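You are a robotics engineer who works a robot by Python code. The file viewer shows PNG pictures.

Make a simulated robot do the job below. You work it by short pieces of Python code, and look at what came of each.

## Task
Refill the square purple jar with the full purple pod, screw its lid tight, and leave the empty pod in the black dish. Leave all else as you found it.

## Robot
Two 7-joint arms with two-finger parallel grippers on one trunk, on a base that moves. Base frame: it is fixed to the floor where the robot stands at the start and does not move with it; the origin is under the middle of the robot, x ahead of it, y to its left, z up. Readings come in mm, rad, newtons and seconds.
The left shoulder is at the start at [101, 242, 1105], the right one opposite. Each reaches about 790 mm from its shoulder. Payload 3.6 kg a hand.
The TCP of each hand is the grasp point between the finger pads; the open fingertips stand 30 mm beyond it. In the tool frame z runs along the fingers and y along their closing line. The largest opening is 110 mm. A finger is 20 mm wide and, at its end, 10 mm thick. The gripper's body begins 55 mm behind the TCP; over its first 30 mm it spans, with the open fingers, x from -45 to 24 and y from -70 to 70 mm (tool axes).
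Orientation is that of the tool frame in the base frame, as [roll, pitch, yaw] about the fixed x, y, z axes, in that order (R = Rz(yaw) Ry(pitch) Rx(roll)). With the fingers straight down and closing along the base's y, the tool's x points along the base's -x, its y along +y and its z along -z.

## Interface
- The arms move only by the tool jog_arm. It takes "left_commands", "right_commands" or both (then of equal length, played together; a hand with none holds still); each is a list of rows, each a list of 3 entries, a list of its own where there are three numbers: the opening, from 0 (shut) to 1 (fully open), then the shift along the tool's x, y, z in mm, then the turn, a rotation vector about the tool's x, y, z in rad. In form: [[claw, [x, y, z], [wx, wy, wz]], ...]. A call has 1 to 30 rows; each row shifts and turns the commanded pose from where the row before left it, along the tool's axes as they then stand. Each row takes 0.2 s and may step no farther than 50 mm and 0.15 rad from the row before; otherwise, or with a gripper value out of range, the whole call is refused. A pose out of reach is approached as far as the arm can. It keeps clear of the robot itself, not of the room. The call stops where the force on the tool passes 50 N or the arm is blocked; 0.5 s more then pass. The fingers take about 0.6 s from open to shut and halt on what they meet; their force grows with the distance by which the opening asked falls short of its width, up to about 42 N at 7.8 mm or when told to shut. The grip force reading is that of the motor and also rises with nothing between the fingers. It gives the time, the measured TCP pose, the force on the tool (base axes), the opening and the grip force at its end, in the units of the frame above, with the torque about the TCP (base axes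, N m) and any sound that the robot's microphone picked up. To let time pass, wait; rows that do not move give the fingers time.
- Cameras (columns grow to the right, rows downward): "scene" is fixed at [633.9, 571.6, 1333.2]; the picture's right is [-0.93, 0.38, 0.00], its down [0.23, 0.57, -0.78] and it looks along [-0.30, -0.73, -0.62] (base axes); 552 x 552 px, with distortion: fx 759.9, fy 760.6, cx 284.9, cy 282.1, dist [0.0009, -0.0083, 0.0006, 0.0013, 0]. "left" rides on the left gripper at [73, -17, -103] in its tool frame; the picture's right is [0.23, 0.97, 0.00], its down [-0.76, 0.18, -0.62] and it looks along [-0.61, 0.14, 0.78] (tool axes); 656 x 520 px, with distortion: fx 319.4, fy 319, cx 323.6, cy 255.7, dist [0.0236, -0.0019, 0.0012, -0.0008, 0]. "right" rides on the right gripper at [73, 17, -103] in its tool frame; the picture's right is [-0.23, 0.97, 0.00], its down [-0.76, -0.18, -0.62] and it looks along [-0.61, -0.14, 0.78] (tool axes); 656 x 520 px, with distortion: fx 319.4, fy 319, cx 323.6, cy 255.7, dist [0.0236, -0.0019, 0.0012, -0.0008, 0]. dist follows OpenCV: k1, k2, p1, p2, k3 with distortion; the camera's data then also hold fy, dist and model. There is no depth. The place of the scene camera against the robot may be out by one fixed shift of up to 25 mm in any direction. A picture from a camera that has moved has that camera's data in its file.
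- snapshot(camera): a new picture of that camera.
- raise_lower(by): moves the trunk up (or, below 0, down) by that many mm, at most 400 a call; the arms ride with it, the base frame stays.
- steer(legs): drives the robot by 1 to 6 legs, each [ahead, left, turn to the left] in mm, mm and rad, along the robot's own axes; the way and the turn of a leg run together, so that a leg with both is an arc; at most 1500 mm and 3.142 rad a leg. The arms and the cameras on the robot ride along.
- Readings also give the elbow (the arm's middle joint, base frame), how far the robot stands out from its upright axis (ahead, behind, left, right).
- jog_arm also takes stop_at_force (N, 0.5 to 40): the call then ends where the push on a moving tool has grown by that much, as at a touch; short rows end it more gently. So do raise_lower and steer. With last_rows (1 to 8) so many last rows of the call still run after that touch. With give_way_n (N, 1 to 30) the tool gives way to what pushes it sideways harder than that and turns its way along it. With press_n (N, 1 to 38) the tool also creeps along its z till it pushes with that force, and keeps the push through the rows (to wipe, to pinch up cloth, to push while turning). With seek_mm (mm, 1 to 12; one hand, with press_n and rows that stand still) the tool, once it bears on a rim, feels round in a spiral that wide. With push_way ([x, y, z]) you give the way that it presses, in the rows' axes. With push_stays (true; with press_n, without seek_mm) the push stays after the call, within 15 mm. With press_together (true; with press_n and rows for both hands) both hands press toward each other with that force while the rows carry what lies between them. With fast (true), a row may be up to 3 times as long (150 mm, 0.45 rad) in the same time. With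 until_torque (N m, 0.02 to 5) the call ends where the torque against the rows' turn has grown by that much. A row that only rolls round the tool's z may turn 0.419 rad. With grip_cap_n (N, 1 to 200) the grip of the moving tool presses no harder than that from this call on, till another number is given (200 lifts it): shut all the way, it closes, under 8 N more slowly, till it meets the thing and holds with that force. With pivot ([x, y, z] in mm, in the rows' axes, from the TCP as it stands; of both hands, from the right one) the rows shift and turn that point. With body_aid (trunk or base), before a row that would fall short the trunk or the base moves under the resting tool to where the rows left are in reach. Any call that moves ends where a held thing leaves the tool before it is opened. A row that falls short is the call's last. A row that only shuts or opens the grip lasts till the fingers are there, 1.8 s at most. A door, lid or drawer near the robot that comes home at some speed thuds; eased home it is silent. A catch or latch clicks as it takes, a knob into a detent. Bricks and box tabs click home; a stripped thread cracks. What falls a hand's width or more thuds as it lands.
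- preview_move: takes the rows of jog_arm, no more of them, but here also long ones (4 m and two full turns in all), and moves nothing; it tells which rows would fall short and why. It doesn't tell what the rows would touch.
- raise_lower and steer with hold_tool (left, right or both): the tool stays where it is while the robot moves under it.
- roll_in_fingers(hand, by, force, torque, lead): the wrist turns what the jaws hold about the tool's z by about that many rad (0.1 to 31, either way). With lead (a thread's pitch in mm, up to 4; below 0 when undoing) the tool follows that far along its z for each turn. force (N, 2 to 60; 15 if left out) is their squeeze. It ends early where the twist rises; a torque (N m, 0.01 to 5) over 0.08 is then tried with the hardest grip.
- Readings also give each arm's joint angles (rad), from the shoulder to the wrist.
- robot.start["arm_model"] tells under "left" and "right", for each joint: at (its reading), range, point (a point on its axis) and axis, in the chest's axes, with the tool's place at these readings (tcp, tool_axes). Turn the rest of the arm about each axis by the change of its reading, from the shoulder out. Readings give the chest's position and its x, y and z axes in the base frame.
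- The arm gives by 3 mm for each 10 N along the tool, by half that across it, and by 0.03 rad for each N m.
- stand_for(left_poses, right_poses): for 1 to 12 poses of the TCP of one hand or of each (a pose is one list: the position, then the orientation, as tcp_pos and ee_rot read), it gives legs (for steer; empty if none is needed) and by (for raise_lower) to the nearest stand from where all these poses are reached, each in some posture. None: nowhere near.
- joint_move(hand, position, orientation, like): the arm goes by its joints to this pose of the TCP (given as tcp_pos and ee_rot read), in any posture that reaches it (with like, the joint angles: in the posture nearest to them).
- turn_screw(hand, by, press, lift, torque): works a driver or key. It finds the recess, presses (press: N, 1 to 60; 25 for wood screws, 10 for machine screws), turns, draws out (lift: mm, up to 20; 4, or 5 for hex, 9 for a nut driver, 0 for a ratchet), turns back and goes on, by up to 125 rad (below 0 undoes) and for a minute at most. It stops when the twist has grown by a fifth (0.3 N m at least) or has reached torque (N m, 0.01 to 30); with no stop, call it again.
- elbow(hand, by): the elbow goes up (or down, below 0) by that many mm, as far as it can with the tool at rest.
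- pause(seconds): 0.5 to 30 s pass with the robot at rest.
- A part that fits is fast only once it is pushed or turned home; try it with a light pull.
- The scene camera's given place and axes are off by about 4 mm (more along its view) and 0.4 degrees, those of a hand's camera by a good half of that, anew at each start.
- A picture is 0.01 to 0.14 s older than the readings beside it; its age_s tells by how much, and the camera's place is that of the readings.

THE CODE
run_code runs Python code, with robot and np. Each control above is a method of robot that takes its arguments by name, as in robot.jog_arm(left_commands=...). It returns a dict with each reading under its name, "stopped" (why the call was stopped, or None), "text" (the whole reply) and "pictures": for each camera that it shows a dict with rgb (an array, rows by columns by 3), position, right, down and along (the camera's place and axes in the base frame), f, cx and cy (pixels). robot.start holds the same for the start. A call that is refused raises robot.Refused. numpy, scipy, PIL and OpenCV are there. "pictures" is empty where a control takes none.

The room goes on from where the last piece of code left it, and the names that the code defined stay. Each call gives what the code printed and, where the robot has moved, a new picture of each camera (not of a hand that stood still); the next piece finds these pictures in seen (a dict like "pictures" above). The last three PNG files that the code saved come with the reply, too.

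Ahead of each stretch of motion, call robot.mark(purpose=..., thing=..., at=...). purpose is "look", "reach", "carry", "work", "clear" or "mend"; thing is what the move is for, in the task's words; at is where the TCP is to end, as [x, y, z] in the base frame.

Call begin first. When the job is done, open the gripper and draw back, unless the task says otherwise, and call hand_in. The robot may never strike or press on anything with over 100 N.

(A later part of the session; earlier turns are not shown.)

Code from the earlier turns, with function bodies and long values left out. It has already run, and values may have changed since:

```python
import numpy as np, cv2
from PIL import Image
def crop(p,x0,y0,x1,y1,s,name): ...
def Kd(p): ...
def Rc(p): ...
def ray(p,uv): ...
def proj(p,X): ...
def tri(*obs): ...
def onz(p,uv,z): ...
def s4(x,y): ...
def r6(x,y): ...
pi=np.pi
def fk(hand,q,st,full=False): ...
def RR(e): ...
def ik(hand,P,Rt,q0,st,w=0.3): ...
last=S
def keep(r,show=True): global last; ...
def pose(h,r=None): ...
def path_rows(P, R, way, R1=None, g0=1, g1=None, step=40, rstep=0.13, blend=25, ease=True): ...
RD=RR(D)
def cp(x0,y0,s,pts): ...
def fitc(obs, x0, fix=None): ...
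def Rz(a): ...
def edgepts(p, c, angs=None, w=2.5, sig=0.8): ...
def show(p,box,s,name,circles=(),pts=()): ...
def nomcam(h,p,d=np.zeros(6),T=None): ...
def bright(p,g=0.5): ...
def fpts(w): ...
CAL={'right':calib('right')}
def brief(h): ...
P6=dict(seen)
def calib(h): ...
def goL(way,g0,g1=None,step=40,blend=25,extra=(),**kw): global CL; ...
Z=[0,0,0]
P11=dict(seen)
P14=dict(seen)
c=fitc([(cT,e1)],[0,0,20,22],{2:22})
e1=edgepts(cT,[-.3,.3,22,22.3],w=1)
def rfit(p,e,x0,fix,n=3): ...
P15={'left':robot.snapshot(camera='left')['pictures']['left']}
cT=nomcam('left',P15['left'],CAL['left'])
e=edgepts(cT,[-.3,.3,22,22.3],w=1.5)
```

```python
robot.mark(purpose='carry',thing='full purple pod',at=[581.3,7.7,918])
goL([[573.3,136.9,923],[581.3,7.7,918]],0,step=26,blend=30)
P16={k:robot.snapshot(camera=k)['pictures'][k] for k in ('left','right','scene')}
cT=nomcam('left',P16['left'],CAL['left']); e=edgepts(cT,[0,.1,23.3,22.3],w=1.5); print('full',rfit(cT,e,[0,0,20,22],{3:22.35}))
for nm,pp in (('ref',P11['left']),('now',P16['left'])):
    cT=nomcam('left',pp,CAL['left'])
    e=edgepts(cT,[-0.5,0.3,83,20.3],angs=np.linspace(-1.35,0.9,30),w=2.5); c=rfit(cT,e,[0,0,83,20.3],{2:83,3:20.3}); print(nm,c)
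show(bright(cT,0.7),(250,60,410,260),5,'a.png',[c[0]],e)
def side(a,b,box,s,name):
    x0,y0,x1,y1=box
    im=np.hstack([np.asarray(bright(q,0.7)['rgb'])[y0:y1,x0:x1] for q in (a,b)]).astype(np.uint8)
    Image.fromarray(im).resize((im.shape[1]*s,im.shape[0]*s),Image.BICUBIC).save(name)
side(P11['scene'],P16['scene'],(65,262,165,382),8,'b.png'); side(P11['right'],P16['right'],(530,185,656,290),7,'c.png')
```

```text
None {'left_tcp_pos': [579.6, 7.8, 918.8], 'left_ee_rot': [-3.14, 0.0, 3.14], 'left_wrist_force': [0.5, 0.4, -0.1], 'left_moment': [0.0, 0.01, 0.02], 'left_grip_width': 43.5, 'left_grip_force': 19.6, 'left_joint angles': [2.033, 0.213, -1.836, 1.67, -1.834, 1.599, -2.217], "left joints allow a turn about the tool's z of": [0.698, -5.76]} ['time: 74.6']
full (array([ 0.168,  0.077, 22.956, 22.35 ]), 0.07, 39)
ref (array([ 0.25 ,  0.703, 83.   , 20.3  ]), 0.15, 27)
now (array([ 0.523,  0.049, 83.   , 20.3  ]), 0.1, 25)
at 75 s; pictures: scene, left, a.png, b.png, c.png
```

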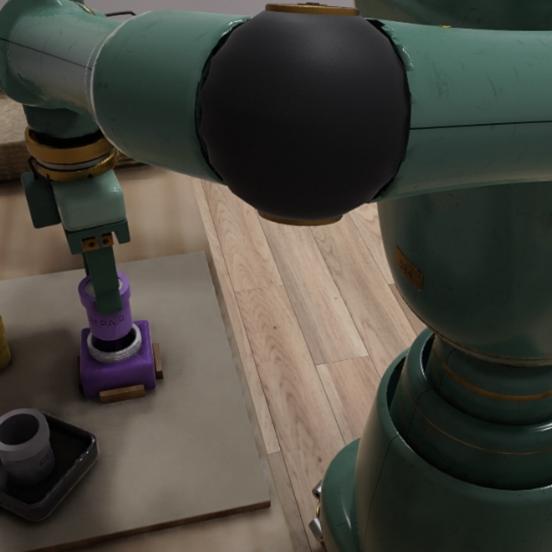

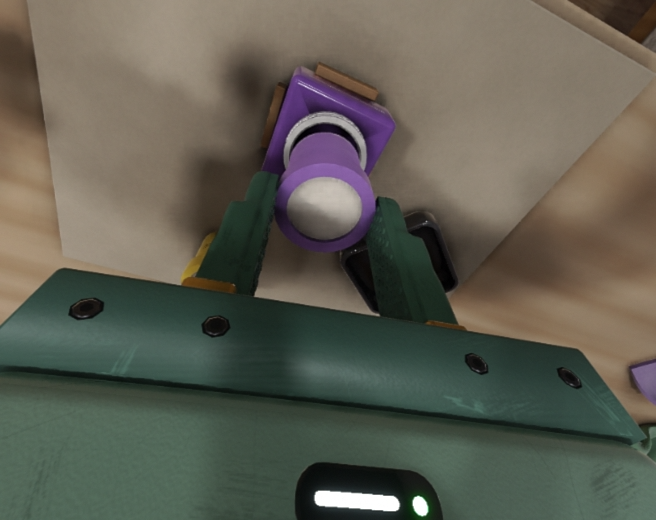

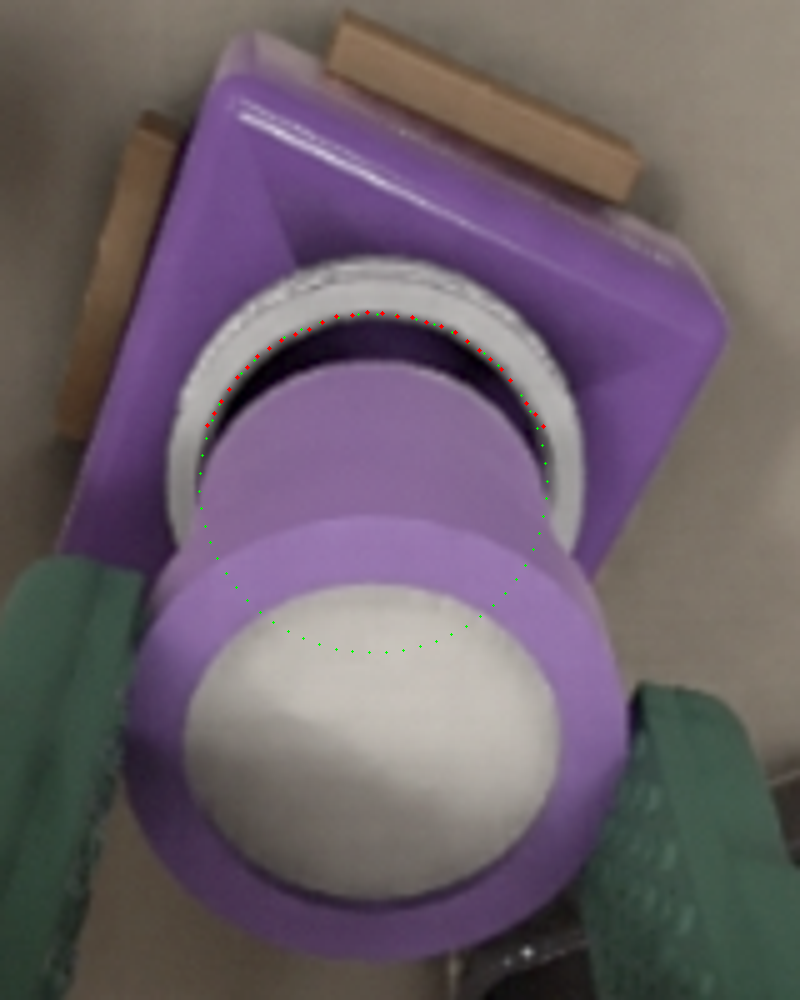

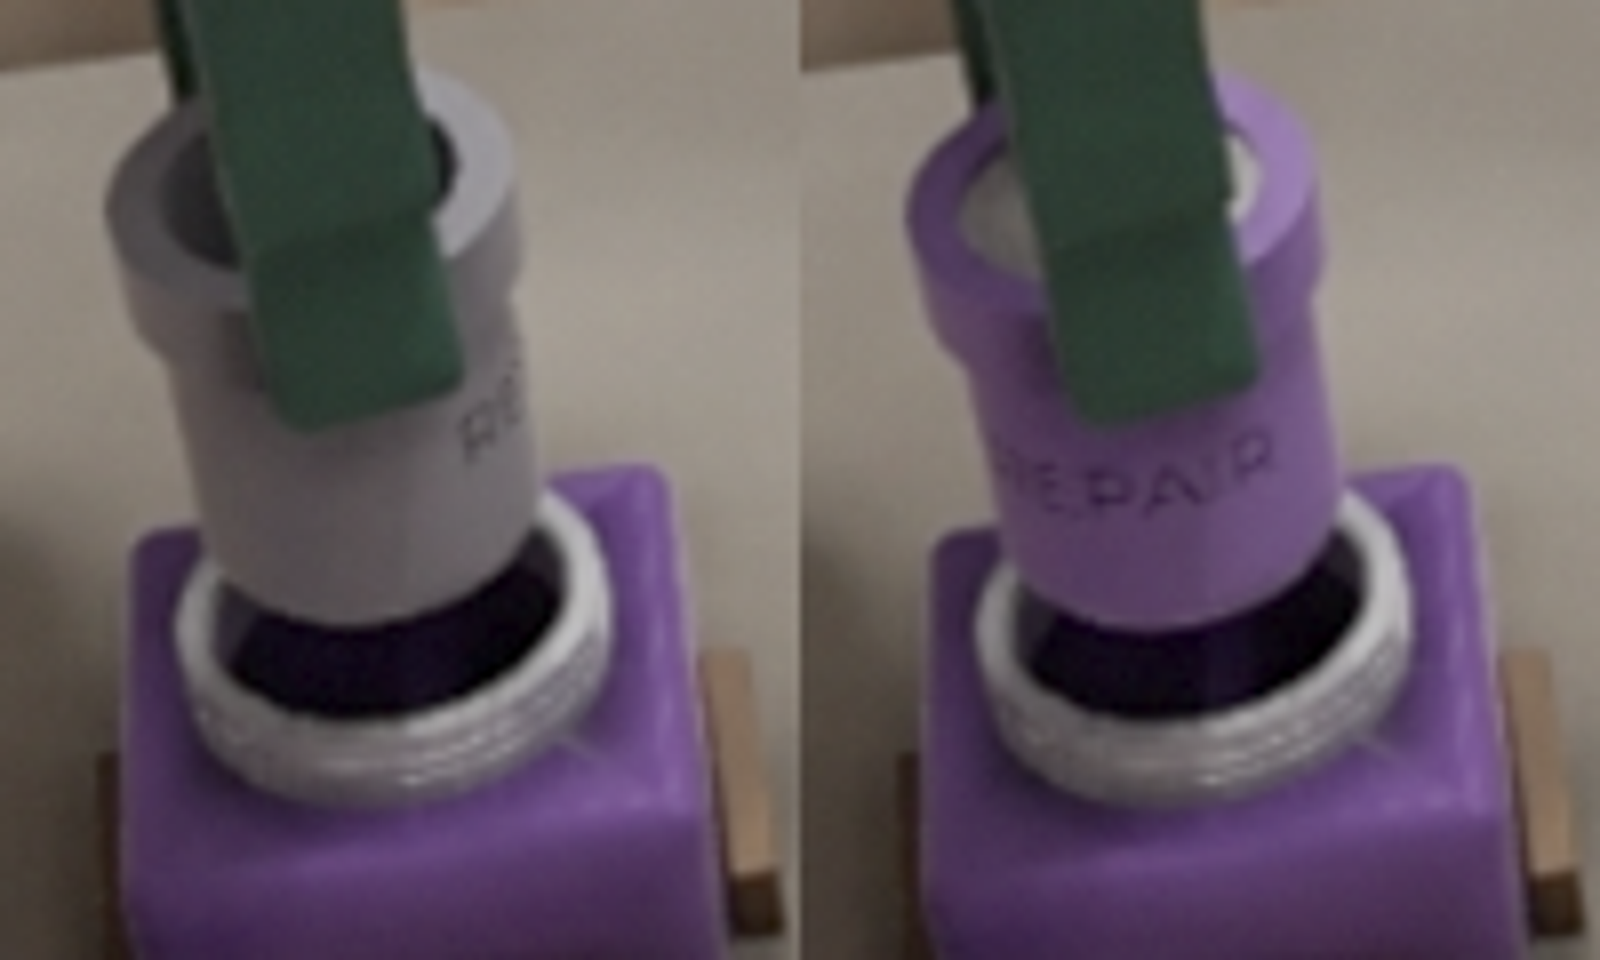

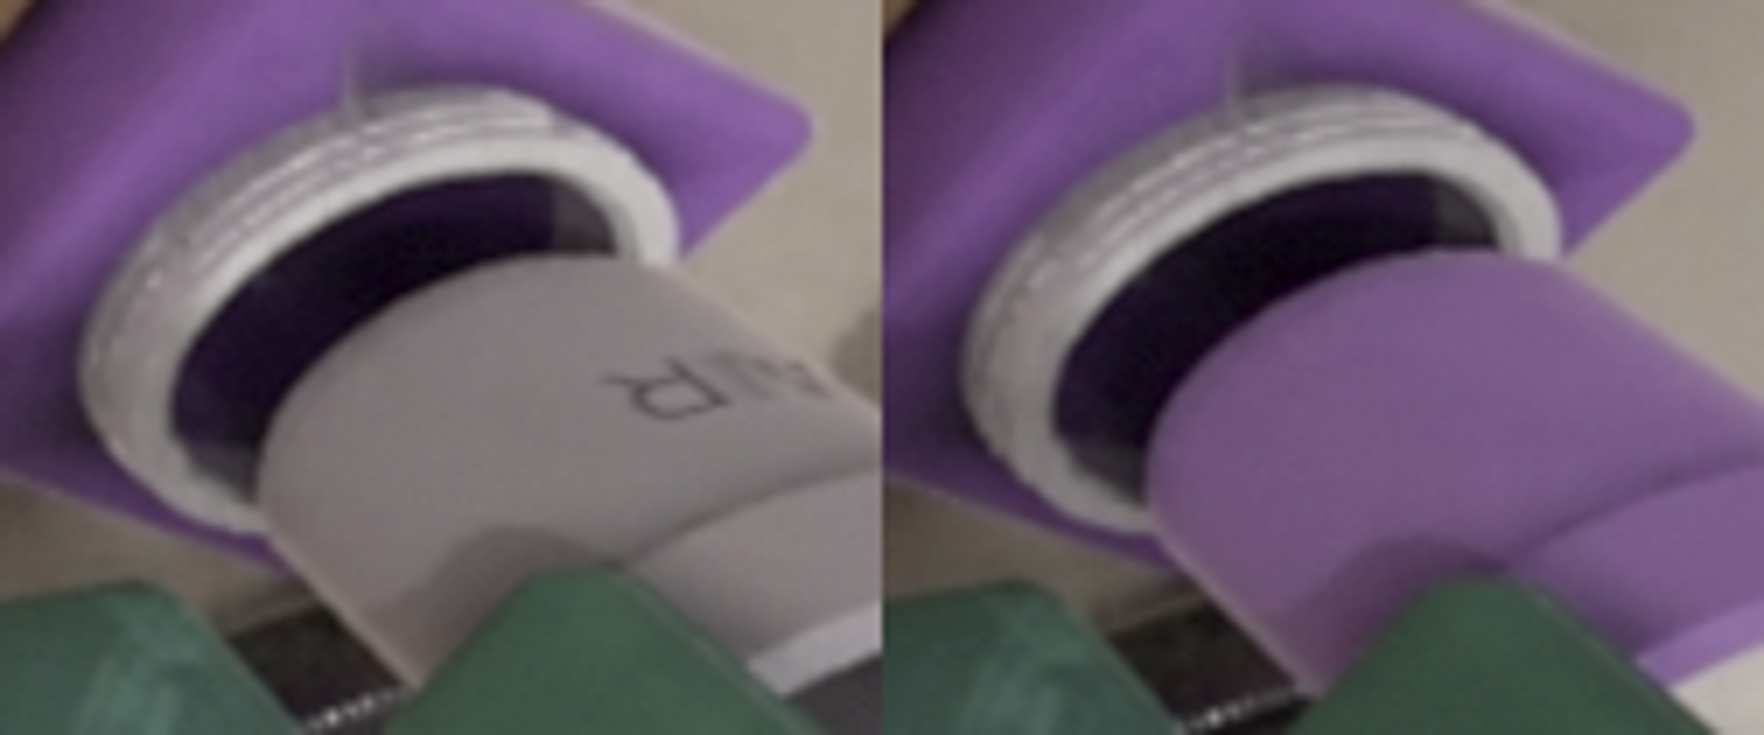

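```python
robot.mark(purpose='carry',thing='full purple pod',at=[581.3,7.7,869])
rows=[[0,[-0.3,0,4],Z],[0,[0,0,4],Z],[0,[0,0,3],Z],[0,[0,0,3],Z]]+[[0,[0,0,5],Z]]*6+[[0,[0,0,2],Z]]*6
keep(robot.jog_arm(left_commands=rows,stop_at_force=6),False); brief('left')
```

```text
stopped in row 15 (left hand): the force on the tool changed by as much as was asked; the commanded pose now lies on the row's line, as far along as the tool got {'left_tcp_pos': [581.8, 9.6, 870.4], 'left_ee_rot': [-3.14, -0.002, 3.14], 'left_wrist_force': [-1.2, 0.3, -1.1], 'left_moment': [0.0, 0.03, 0.05], 'left_grip_width': 43.5, 'left_grip_force': 19.8, 'left_joint angles': [1.943, 0.199, -1.885, 1.653, -1.892, 1.518, -2.175], "left joints allow a turn about the tool's z of": [0.873, -5.585]} ['time: 78.1', "stopped in row 15 (left hand): the force on the tool changed by as much as was asked; the commanded pose now lies on the row's line, as far along as the tool got"]
at 78 s; pictures: scene, left
```

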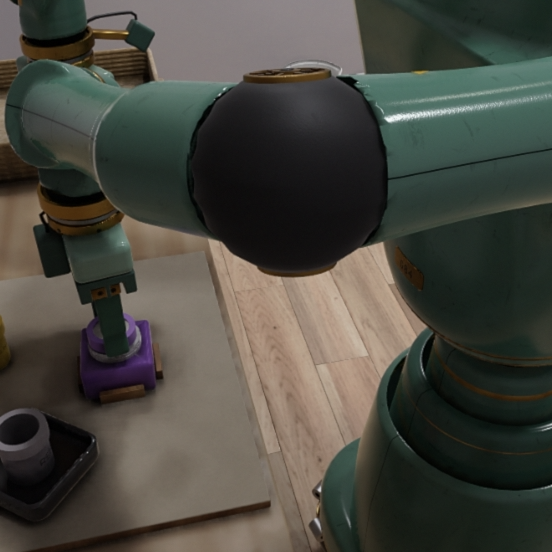

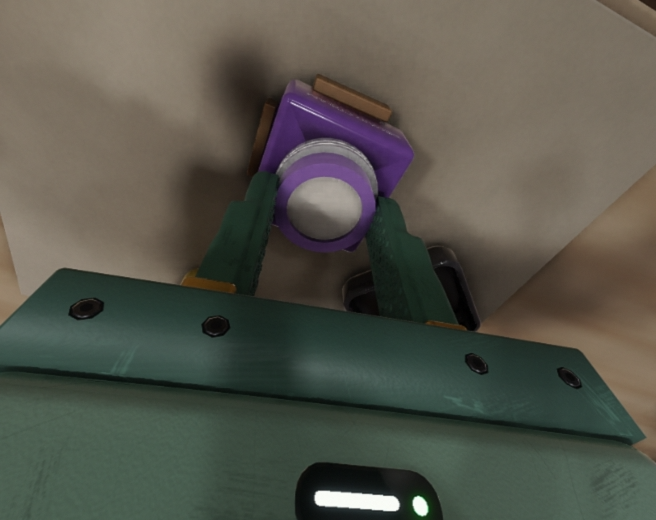

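```python
CL=np.array([581.5,8,870.2])
robot.mark(purpose='clear',thing='full purple pod',at=[490,260,925])
keep(robot.jog_arm(left_commands=[[0.58,Z,Z]]),False); brief('left')
rl=path_rows(CL,RD,[[581.5,8,920],[490,260,925]],None,0.58,0.58,step=32,blend=22)
pr,Rr_=pose('right')
Rmean=RR([3.1283,-0.008,-2.7417]); RL=RR([pi,0,-2.7417])
lidoff=np.array([-2.5,-0.1,9.])
Tj=np.array([581.2,7.9,0])-RL@lidoff; Tj[2]=900
print(pr,last['right_ee_rot'],Tj)
Pnow=np.array([558.6,-190.0,919.8])
rr=path_rows(Pnow,Rmean,[[Tj[0],Tj[1],915],Tj],RL,0,0,step=30,blend=12)
print(len(rl),len(rr))
rr=[[0,Z,Z]]*5+rr; n=max(len(rl),len(rr))
rl+=[[0.58,Z,Z]]*(n-len(rl)); rr+=[[0,Z,Z]]*(n-len(rr))
yl=8+np.cumsum([r[1][1] for r in rl]); yr=-190+np.cumsum([(RL@np.array(r[1]))[1] for r in rr]); print(yl-yr)
assert min(yl-yr)>190
robot.mark(purpose='carry',thing='lid of the square purple jar',at=Tj.tolist())
keep(robot.jog_arm(left_commands=rl,right_commands=rr),False); brief('right'); brief('left')
```

```text
None {'left_tcp_pos': [582.3, 9.0, 869.8], 'left_ee_rot': [-3.14, -0.002, 3.14], 'left_wrist_force': [-0.2, 0.0, 0.1], 'left_mean force': [-0.04, 0.16, -0.08], 'left_moment': [0.0, 0.03, 0.05], 'left_grip_width': 63.8, 'left_grip_force': 0.0, 'left_joint angles': [1.941, 0.199, -1.885, 1.655, -1.892, 1.518, -2.175], "left joints allow a turn about the tool's z of": [0.873, -5.585]} ['time: 78.6']
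[ 559.2 -190.5  921.2] [3.128, -0.009, -2.741] [578.858   7.019 900.   ]
13 10
[198.    198.171 209.53  234.132 261.298 278.016 289.187 295.364 297.097 294.938 289.438 281.151 270.627 253.919 253.019]
None {'right_tcp_pos': [579.1, 6.4, 900.9], 'right_ee_rot': [3.139, 0.0, -2.744], 'right_wrist_force': [-0.4, -0.9, 0.0], 'right_moment': [0.01, -0.04, 0.0], 'right_grip_width': 56.2, 'right_grip_force': 24.4, 'right_joint angles': [2.066, 0.15, -1.932, 1.639, -1.742, 1.473, -2.566], "right joints allow a turn about the tool's z of": [6.109, -0.349]} ['time: 82.0']
None {'left_tcp_pos': [489.5, 260.2, 925.4], 'left_ee_rot': [-3.14, -0.002, 3.14], 'left_wrist_force': [0.5, -0.6, 0.2], 'left_moment': [0.01, 0.0, -0.01], 'left_grip_width': 63.8, 'left_grip_force': 0.0, 'left_joint angles': [2.258, 1.107, -2.054, 2.334, -1.969, 1.658, -2.475], "left joints allow a turn about the tool's z of": [0.524, -5.585]} ['time: 82.0']
at 82 s; pictures: scene, right, left
```

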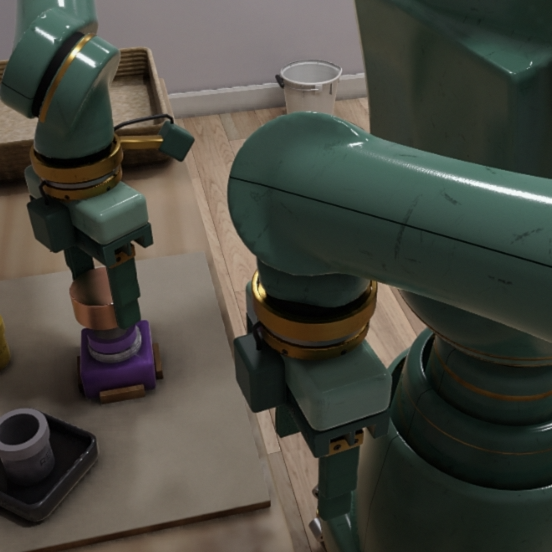

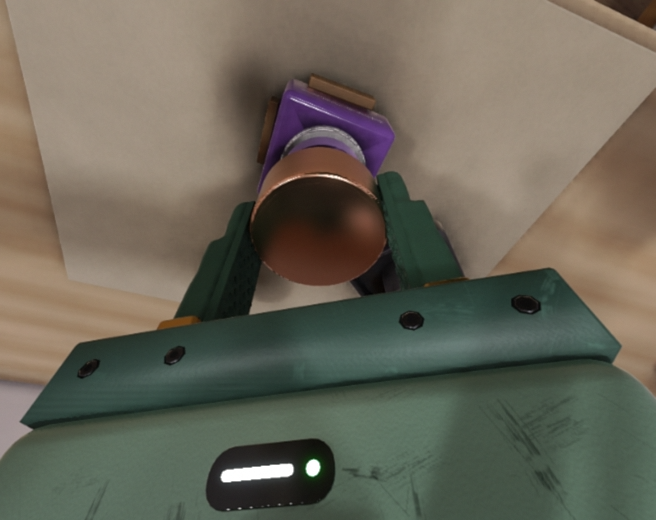

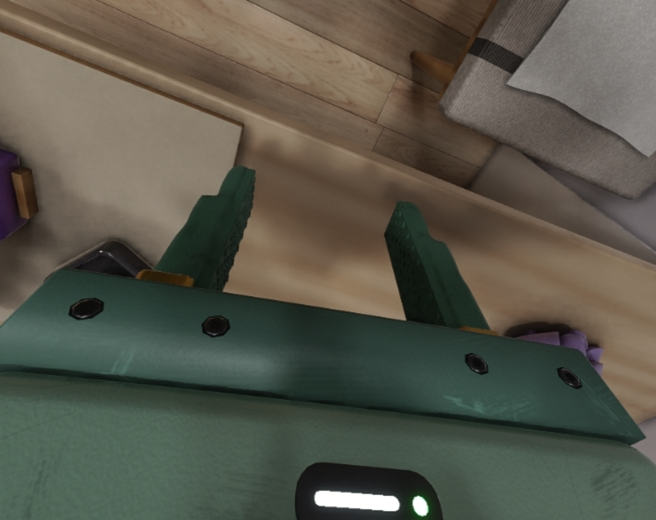

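```python
P17=dict(seen); G17=last
cT=nomcam('right',P17['right'],CAL['right'])
eb=edgepts(cT,[-2.5,0,35,29],angs=np.linspace(-0.75,1.2,30),w=2.5)
et=edgepts(cT,[-2.5,0,9,29],angs=np.linspace(2.2,4.6,30),w=2.0)
for z in (34,35,36): print('lid bottom',rfit(cT,eb,[0,0,35,29],{2:z,3:29}))
for z in (8,9,10): print('lid top',rfit(cT,et,[0,0,35,29],{2:z,3:29}))
ec=edgepts(cT,[-2.5,0,65.5,22.35],angs=np.linspace(-0.6,1.1,24),w=2.5)
for z in (64.5,65.5,66.5): c=rfit(cT,ec,[0,0,35,29],{2:z,3:22.35}); print('collar foot',c)
show(bright(cT,0.7),(235,65,405,215),7,'a.png',[[-2.5,0,65.5,22.35],[-2.5,0,35,29]],eb+ec)
show(bright(P17['scene'],0.7),(55,255,175,385),9,'b.png',[[582.05,5.6,835,23],[582.05,5.6,867,29.3],[582.05,5.6,894,29.3]])
```

```text
lid bottom (array([-2.534, -0.189, 34.   , 29.   ]), 0.07, 14)
lid bottom (array([-2.808, -0.244, 35.   , 29.   ]), 0.11, 15)
lid bottom (array([-3.016, -0.344, 36.   , 29.   ]), 0.12, 14)
lid top (array([-2.107,  0.12 ,  8.   , 29.   ]), 0.11, 19)
lid top (array([-3.138, -0.018,  9.   , 29.   ]), 0.14, 19)
lid top (array([-4.058, -0.022, 10.   , 29.   ]), 0.12, 20)
collar foot (array([-1.305, -2.074, 64.5  , 22.35 ]), 0.39, 12)
collar foot (array([-1.608, -2.147, 65.5  , 22.35 ]), 0.39, 12)
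collar foot (array([-1.911, -2.219, 66.5  , 22.35 ]), 0.39, 12)
at 82 s; pictures: a.png, b.png
```

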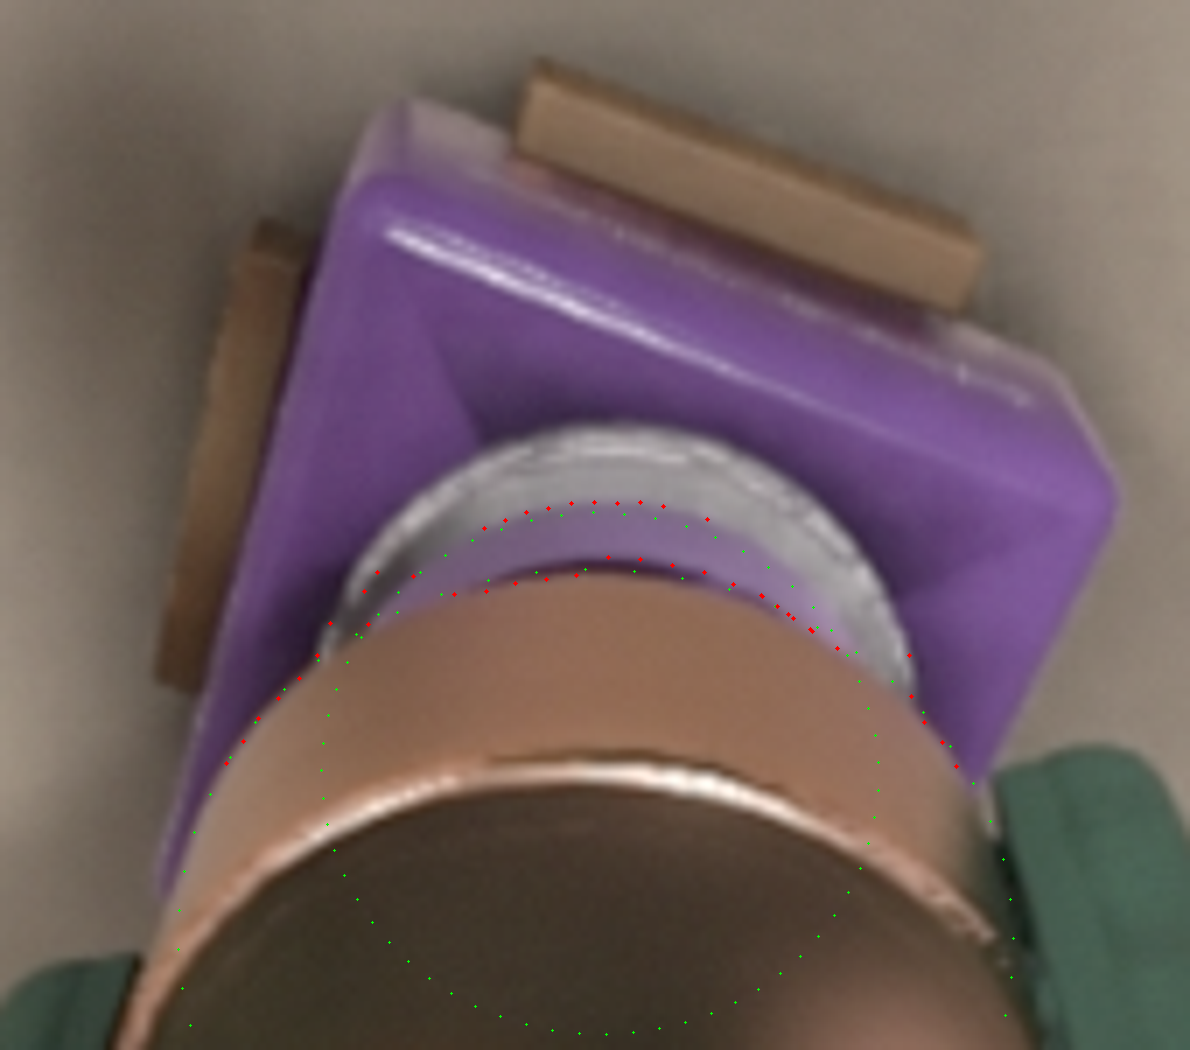

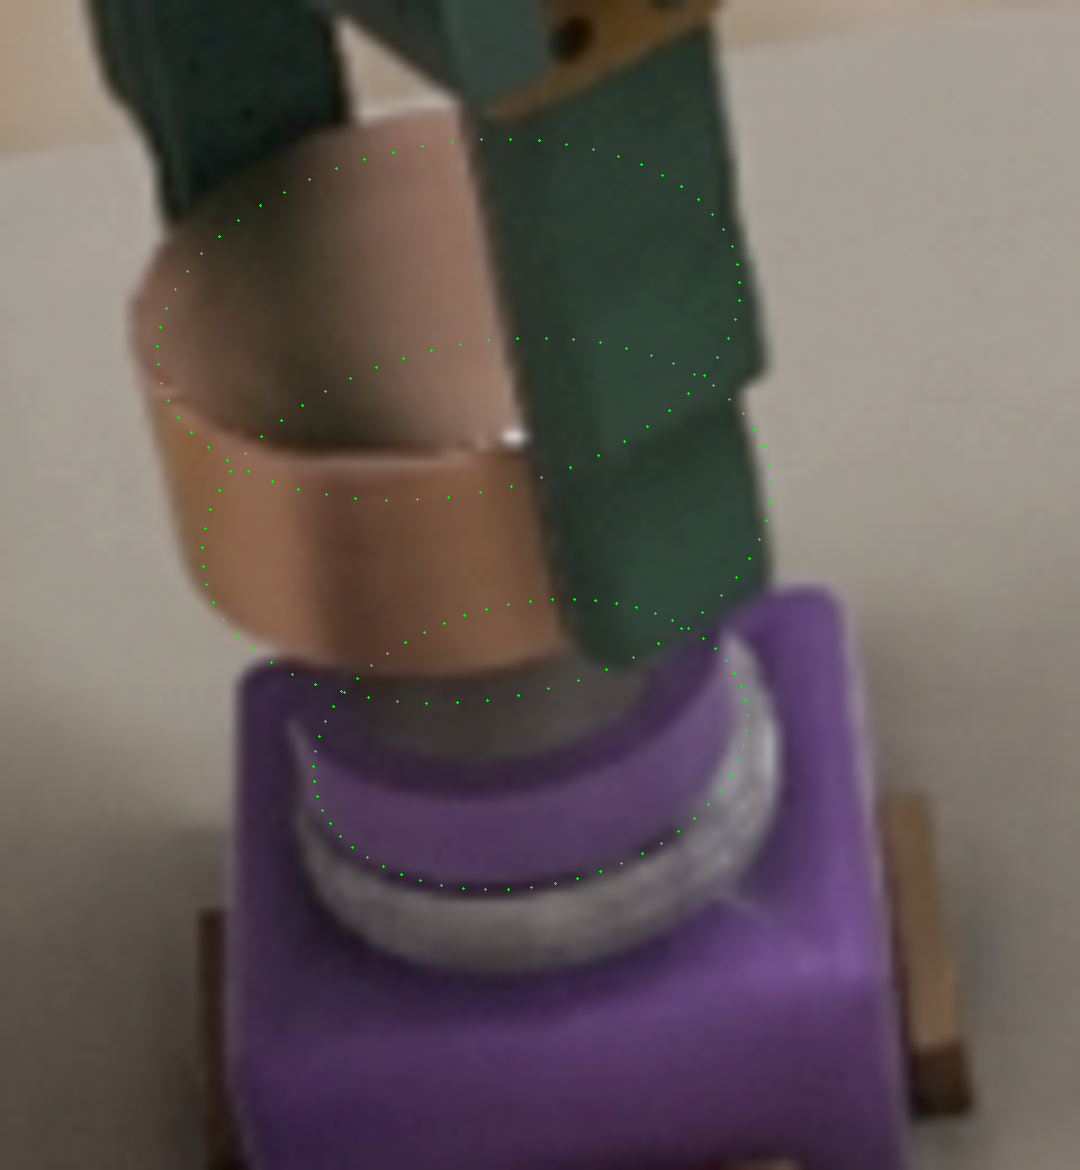

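```python
robot.mark(purpose='carry',thing='lid of the square purple jar',at=[577.5,8.2,865])
rows=[[0,[0.45,0.9,5],Z]]*2+[[0,[0,0,5],Z]]*3+[[0,[0,0,2.5],Z]]*7
keep(robot.jog_arm(right_commands=rows,stop_at_force=5),False); brief('right')
P18={k:robot.snapshot(camera=k)['pictures'][k] for k in ('right','scene')}
show(P18['scene'],(50,280,180,410),8,'a.png',[[582.1,3.4,857.5,29.3],[582.1,3.4,830.5,29.3]])
```

```text
stopped in row 10 (right hand): the force on the tool changed by as much as was asked; the commanded pose now lies on the row's line, as far along as the tool got {'right_tcp_pos': [577.4, 7.1, 868.4], 'right_ee_rot': [3.14, 0.002, -2.744], 'right_wrist_force': [0.2, 0.1, -0.6], 'right_moment': [-0.01, 0.02, 0.01], 'right_grip_width': 56.2, 'right_grip_force': 24.8, 'right_joint angles': [2.004, 0.136, -1.963, 1.634, -1.784, 1.419, -2.522], "right joints allow a turn about the tool's z of": [5.934, -0.349]} ['time: 84.5', "stopped in row 10 (right hand): the force on the tool changed by as much as was asked; the commanded pose now lies on the row's line, as far along as the tool got"]
at 84 s; pictures: scene, right, a.png
```

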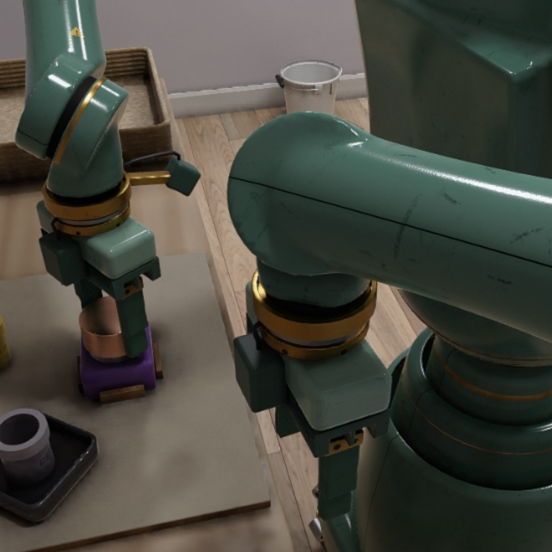

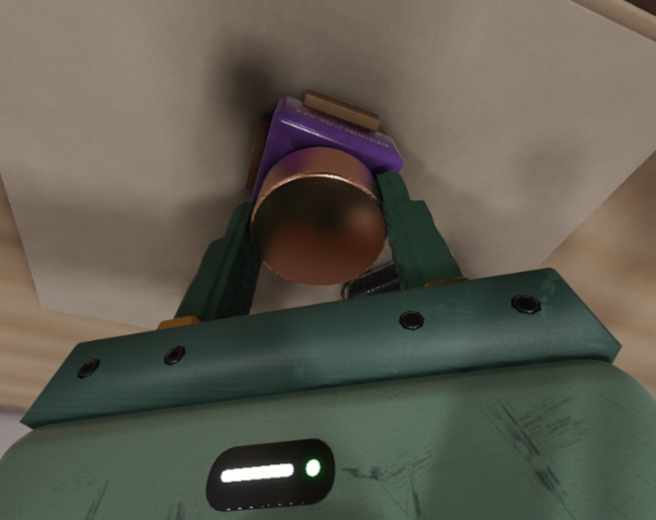

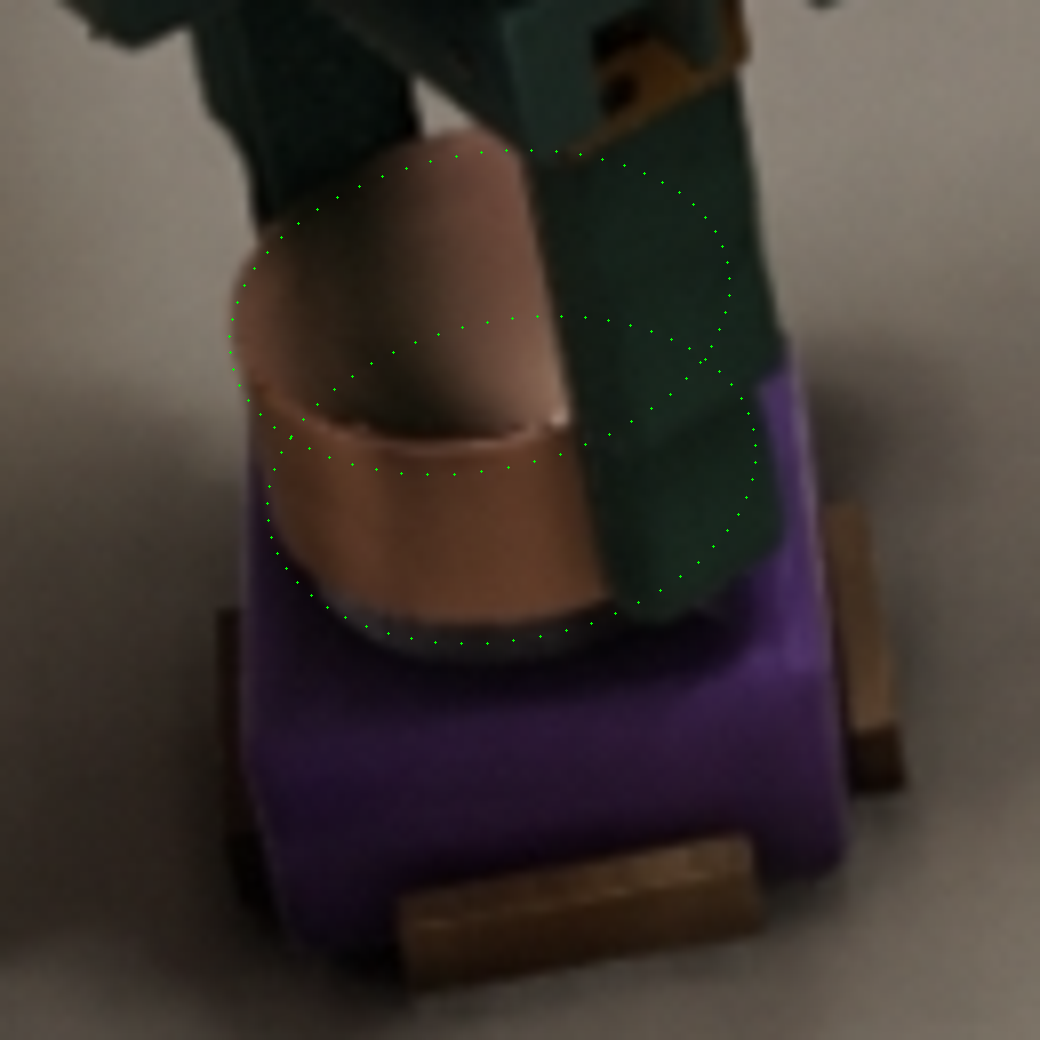

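```python
def ortho(p,h,z,name=None,half=55,s=9):
    cT=nomcam(h,p,CAL[h])
    g=np.arange(-half*s,half*s)/s; Y,X=np.meshgrid(g,-g)
    uv=proj(cT,np.c_[X.ravel(),Y.ravel(),np.full(X.size,z)]).reshape(*X.shape,2).astype(np.float32)
    im=cv2.remap(np.asarray(bright(p,0.7)['rgb']).astype(np.uint8),uv[...,0],uv[...,1],cv2.INTER_CUBIC)
    for k in range(-50,51,10):
        for m in range(-50,51,10): cv2.circle(im,((half+k)*s,(half+m)*s),2,(0,255,0),-1)
    if name: Image.fromarray(im).save(name)
    return im
_=ortho(P17['right'],'right',900.5-821,'a.png'); _=ortho(P18['right'],'right',868.3-821,'b.png'); _=ortho(P6['right'],'right',871.2-821,'c.png')
```

```text
at 84 s; pictures: a.png, b.png, c.png
```

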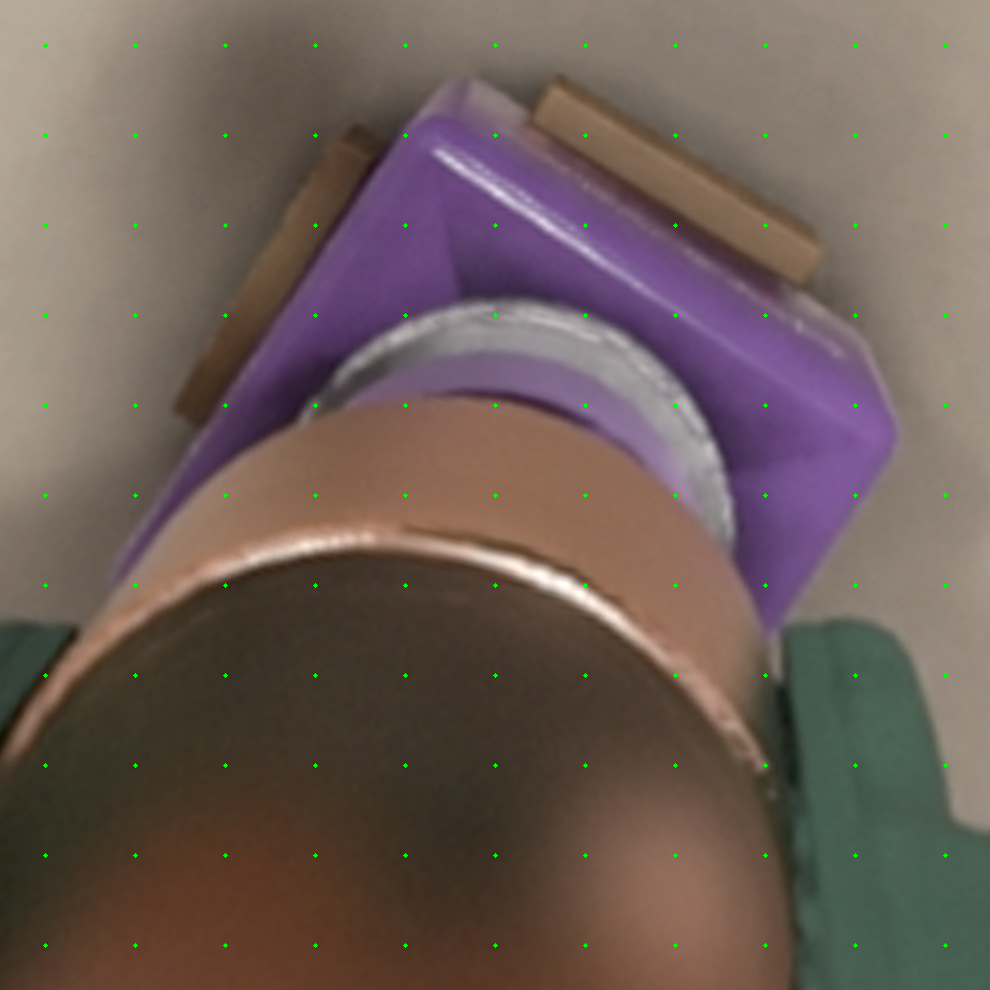

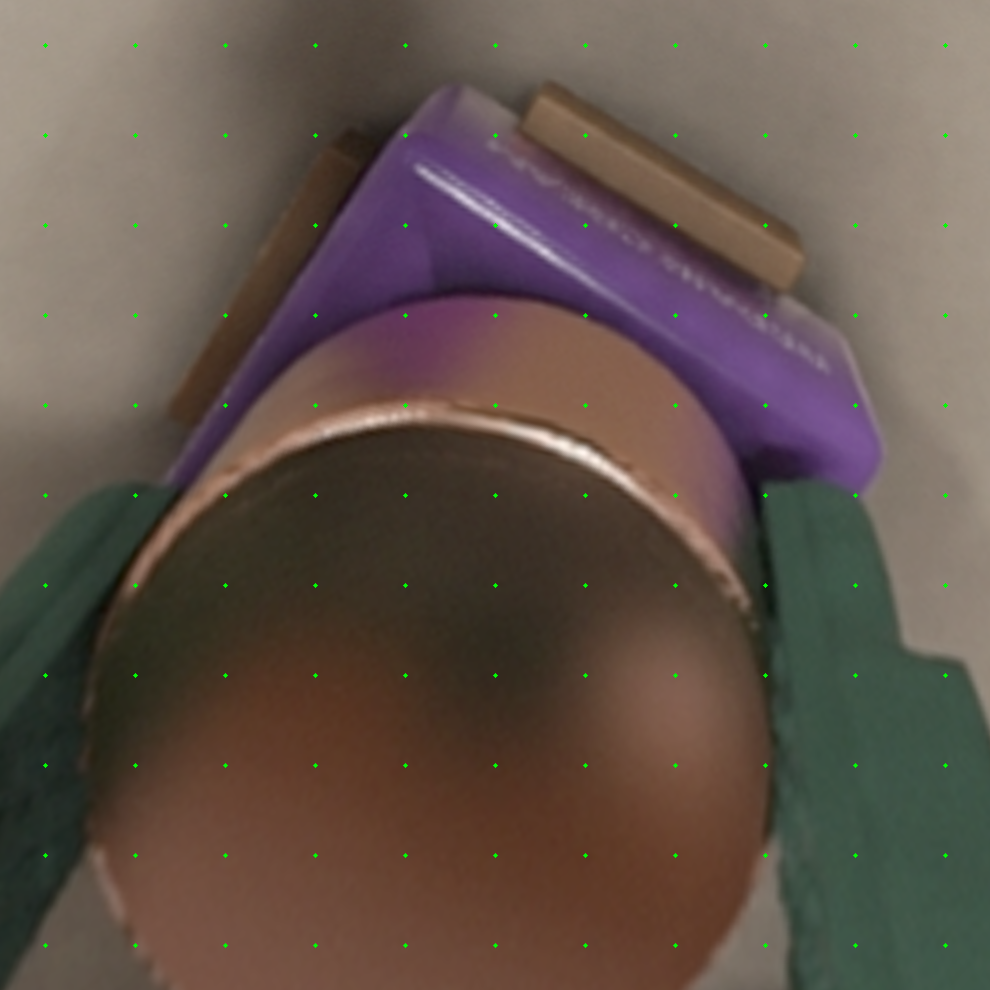

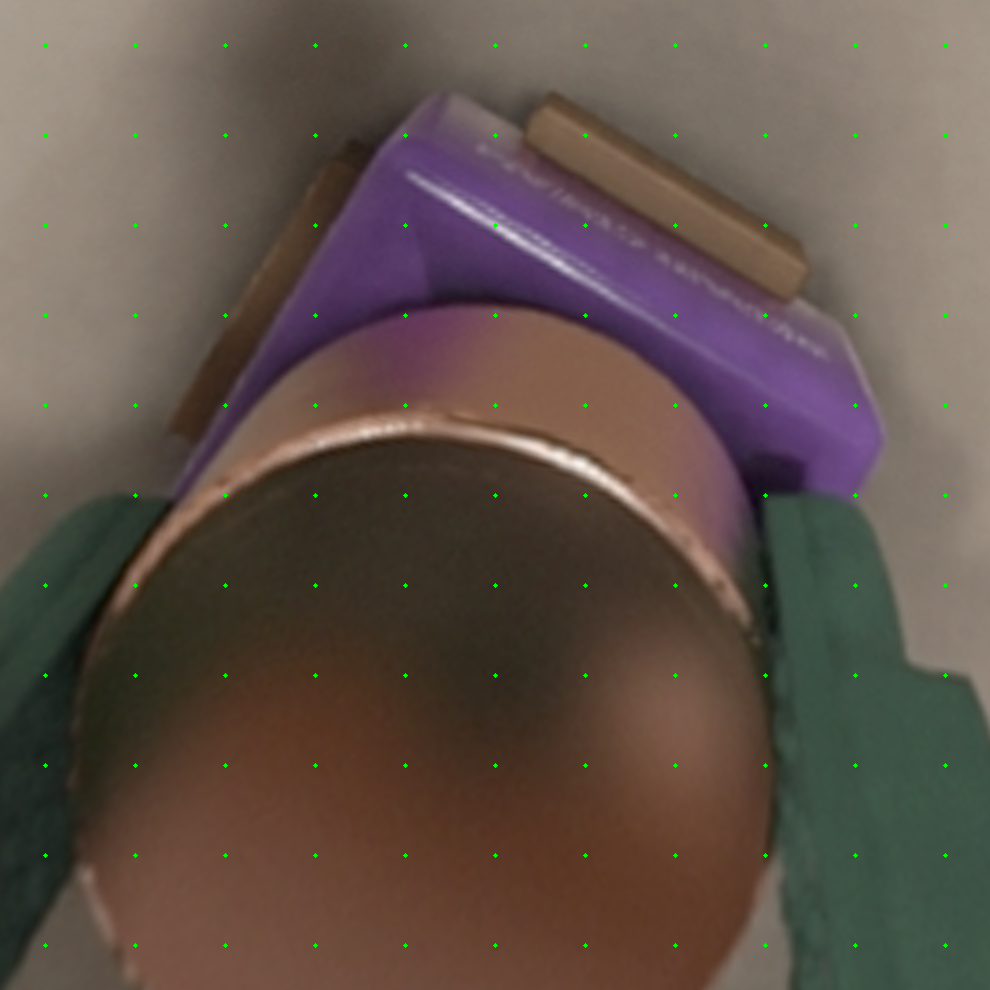

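```python
robot.mark(purpose='work',thing='lid of the square purple jar',at=[578,8,864])
keep(robot.jog_arm(right_commands=[[0,Z,Z]]*4,press_n=10,seek_mm=3),False); brief('right')
P19={k:robot.snapshot(camera=k)['pictures'][k] for k in ('right','scene')}
show(P19['scene'],(50,280,180,410),8,'a.png',[[582.1,3.4,857.5,29.3],[582.1,3.4,830.5,29.3]])
_=ortho(P19['right'],'right',last['right_tcp_pos'][2]-821,'b.png')
```

```text
None {'right_tcp_pos': [579.0, 8.6, 864.4], 'right_ee_rot': [-3.122, -0.015, -2.742], 'right_wrist_force': [1.5, -12.2, 8.2], 'right_mean force': [-0.41, -0.12, 7.23], 'right_moment': [-0.42, -0.19, 0.05], 'right_grip_width': 56.2, 'right_grip_force': 24.3, 'right_joint angles': [2.004, 0.105, -1.977, 1.599, -1.773, 1.435, -2.541], "right joints allow a turn about the tool's z of": [5.934, -0.349]} ['time: 101.6', 'the right tool went since the first touch: [0.0, 1.6, 0.3]']
at 102 s; pictures: scene, right, a.png, b.png
```

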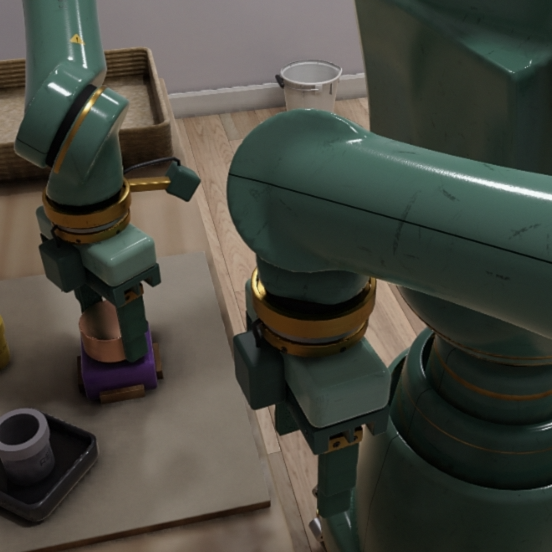

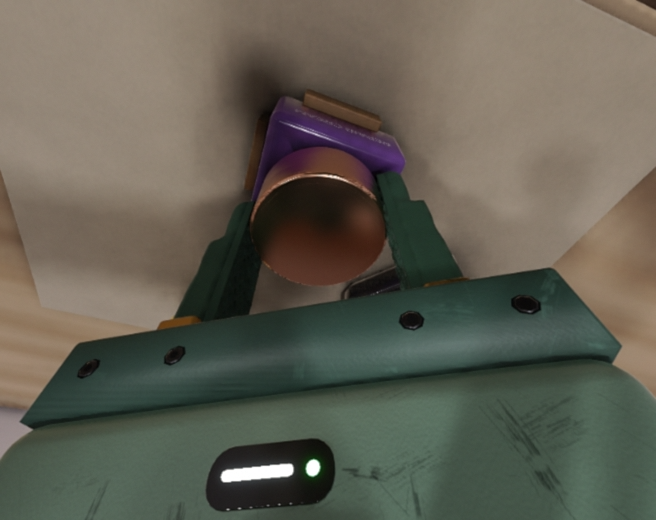

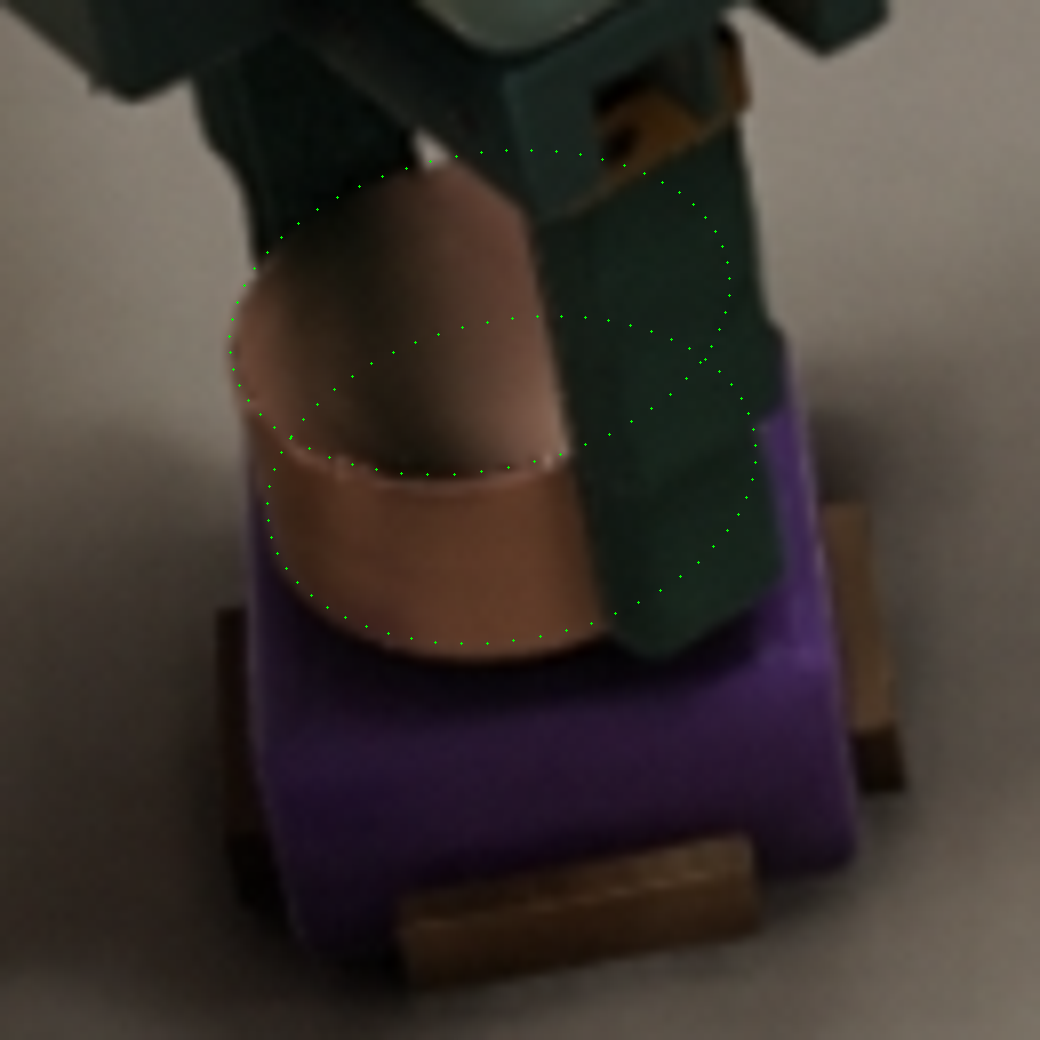

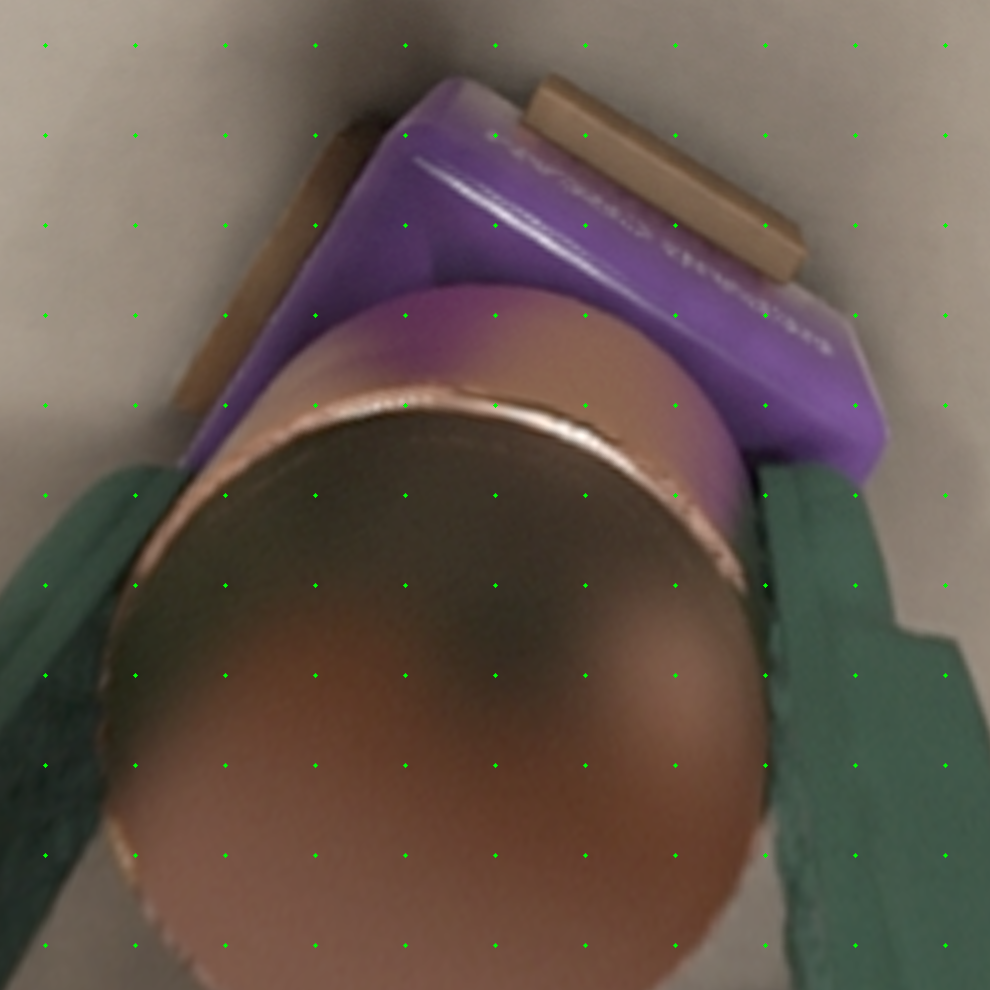

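```python
d=RL.T@np.array([0.2,-3.0,0])
keep(robot.jog_arm(right_commands=[[0,d.tolist(),Z]]+[[0,Z,Z]]*3),False); brief('right')
```

```text
None {'right_tcp_pos': [578.9, 8.1, 864.1], 'right_ee_rot': [-3.131, -0.01, -2.738], 'right_wrist_force': [0.5, -6.5, 5.7], 'right_mean force': [0.45, -7.53, 6.26], 'right_moment': [-0.15, -0.24, -0.05], 'right_grip_width': 56.2, 'right_grip_force': 24.5, 'right_joint angles': [2.002, 0.113, -1.976, 1.609, -1.775, 1.428, -2.538], "right joints allow a turn about the tool's z of": [5.934, -0.349]} ['time: 102.5']
at 103 s; pictures: scene
```

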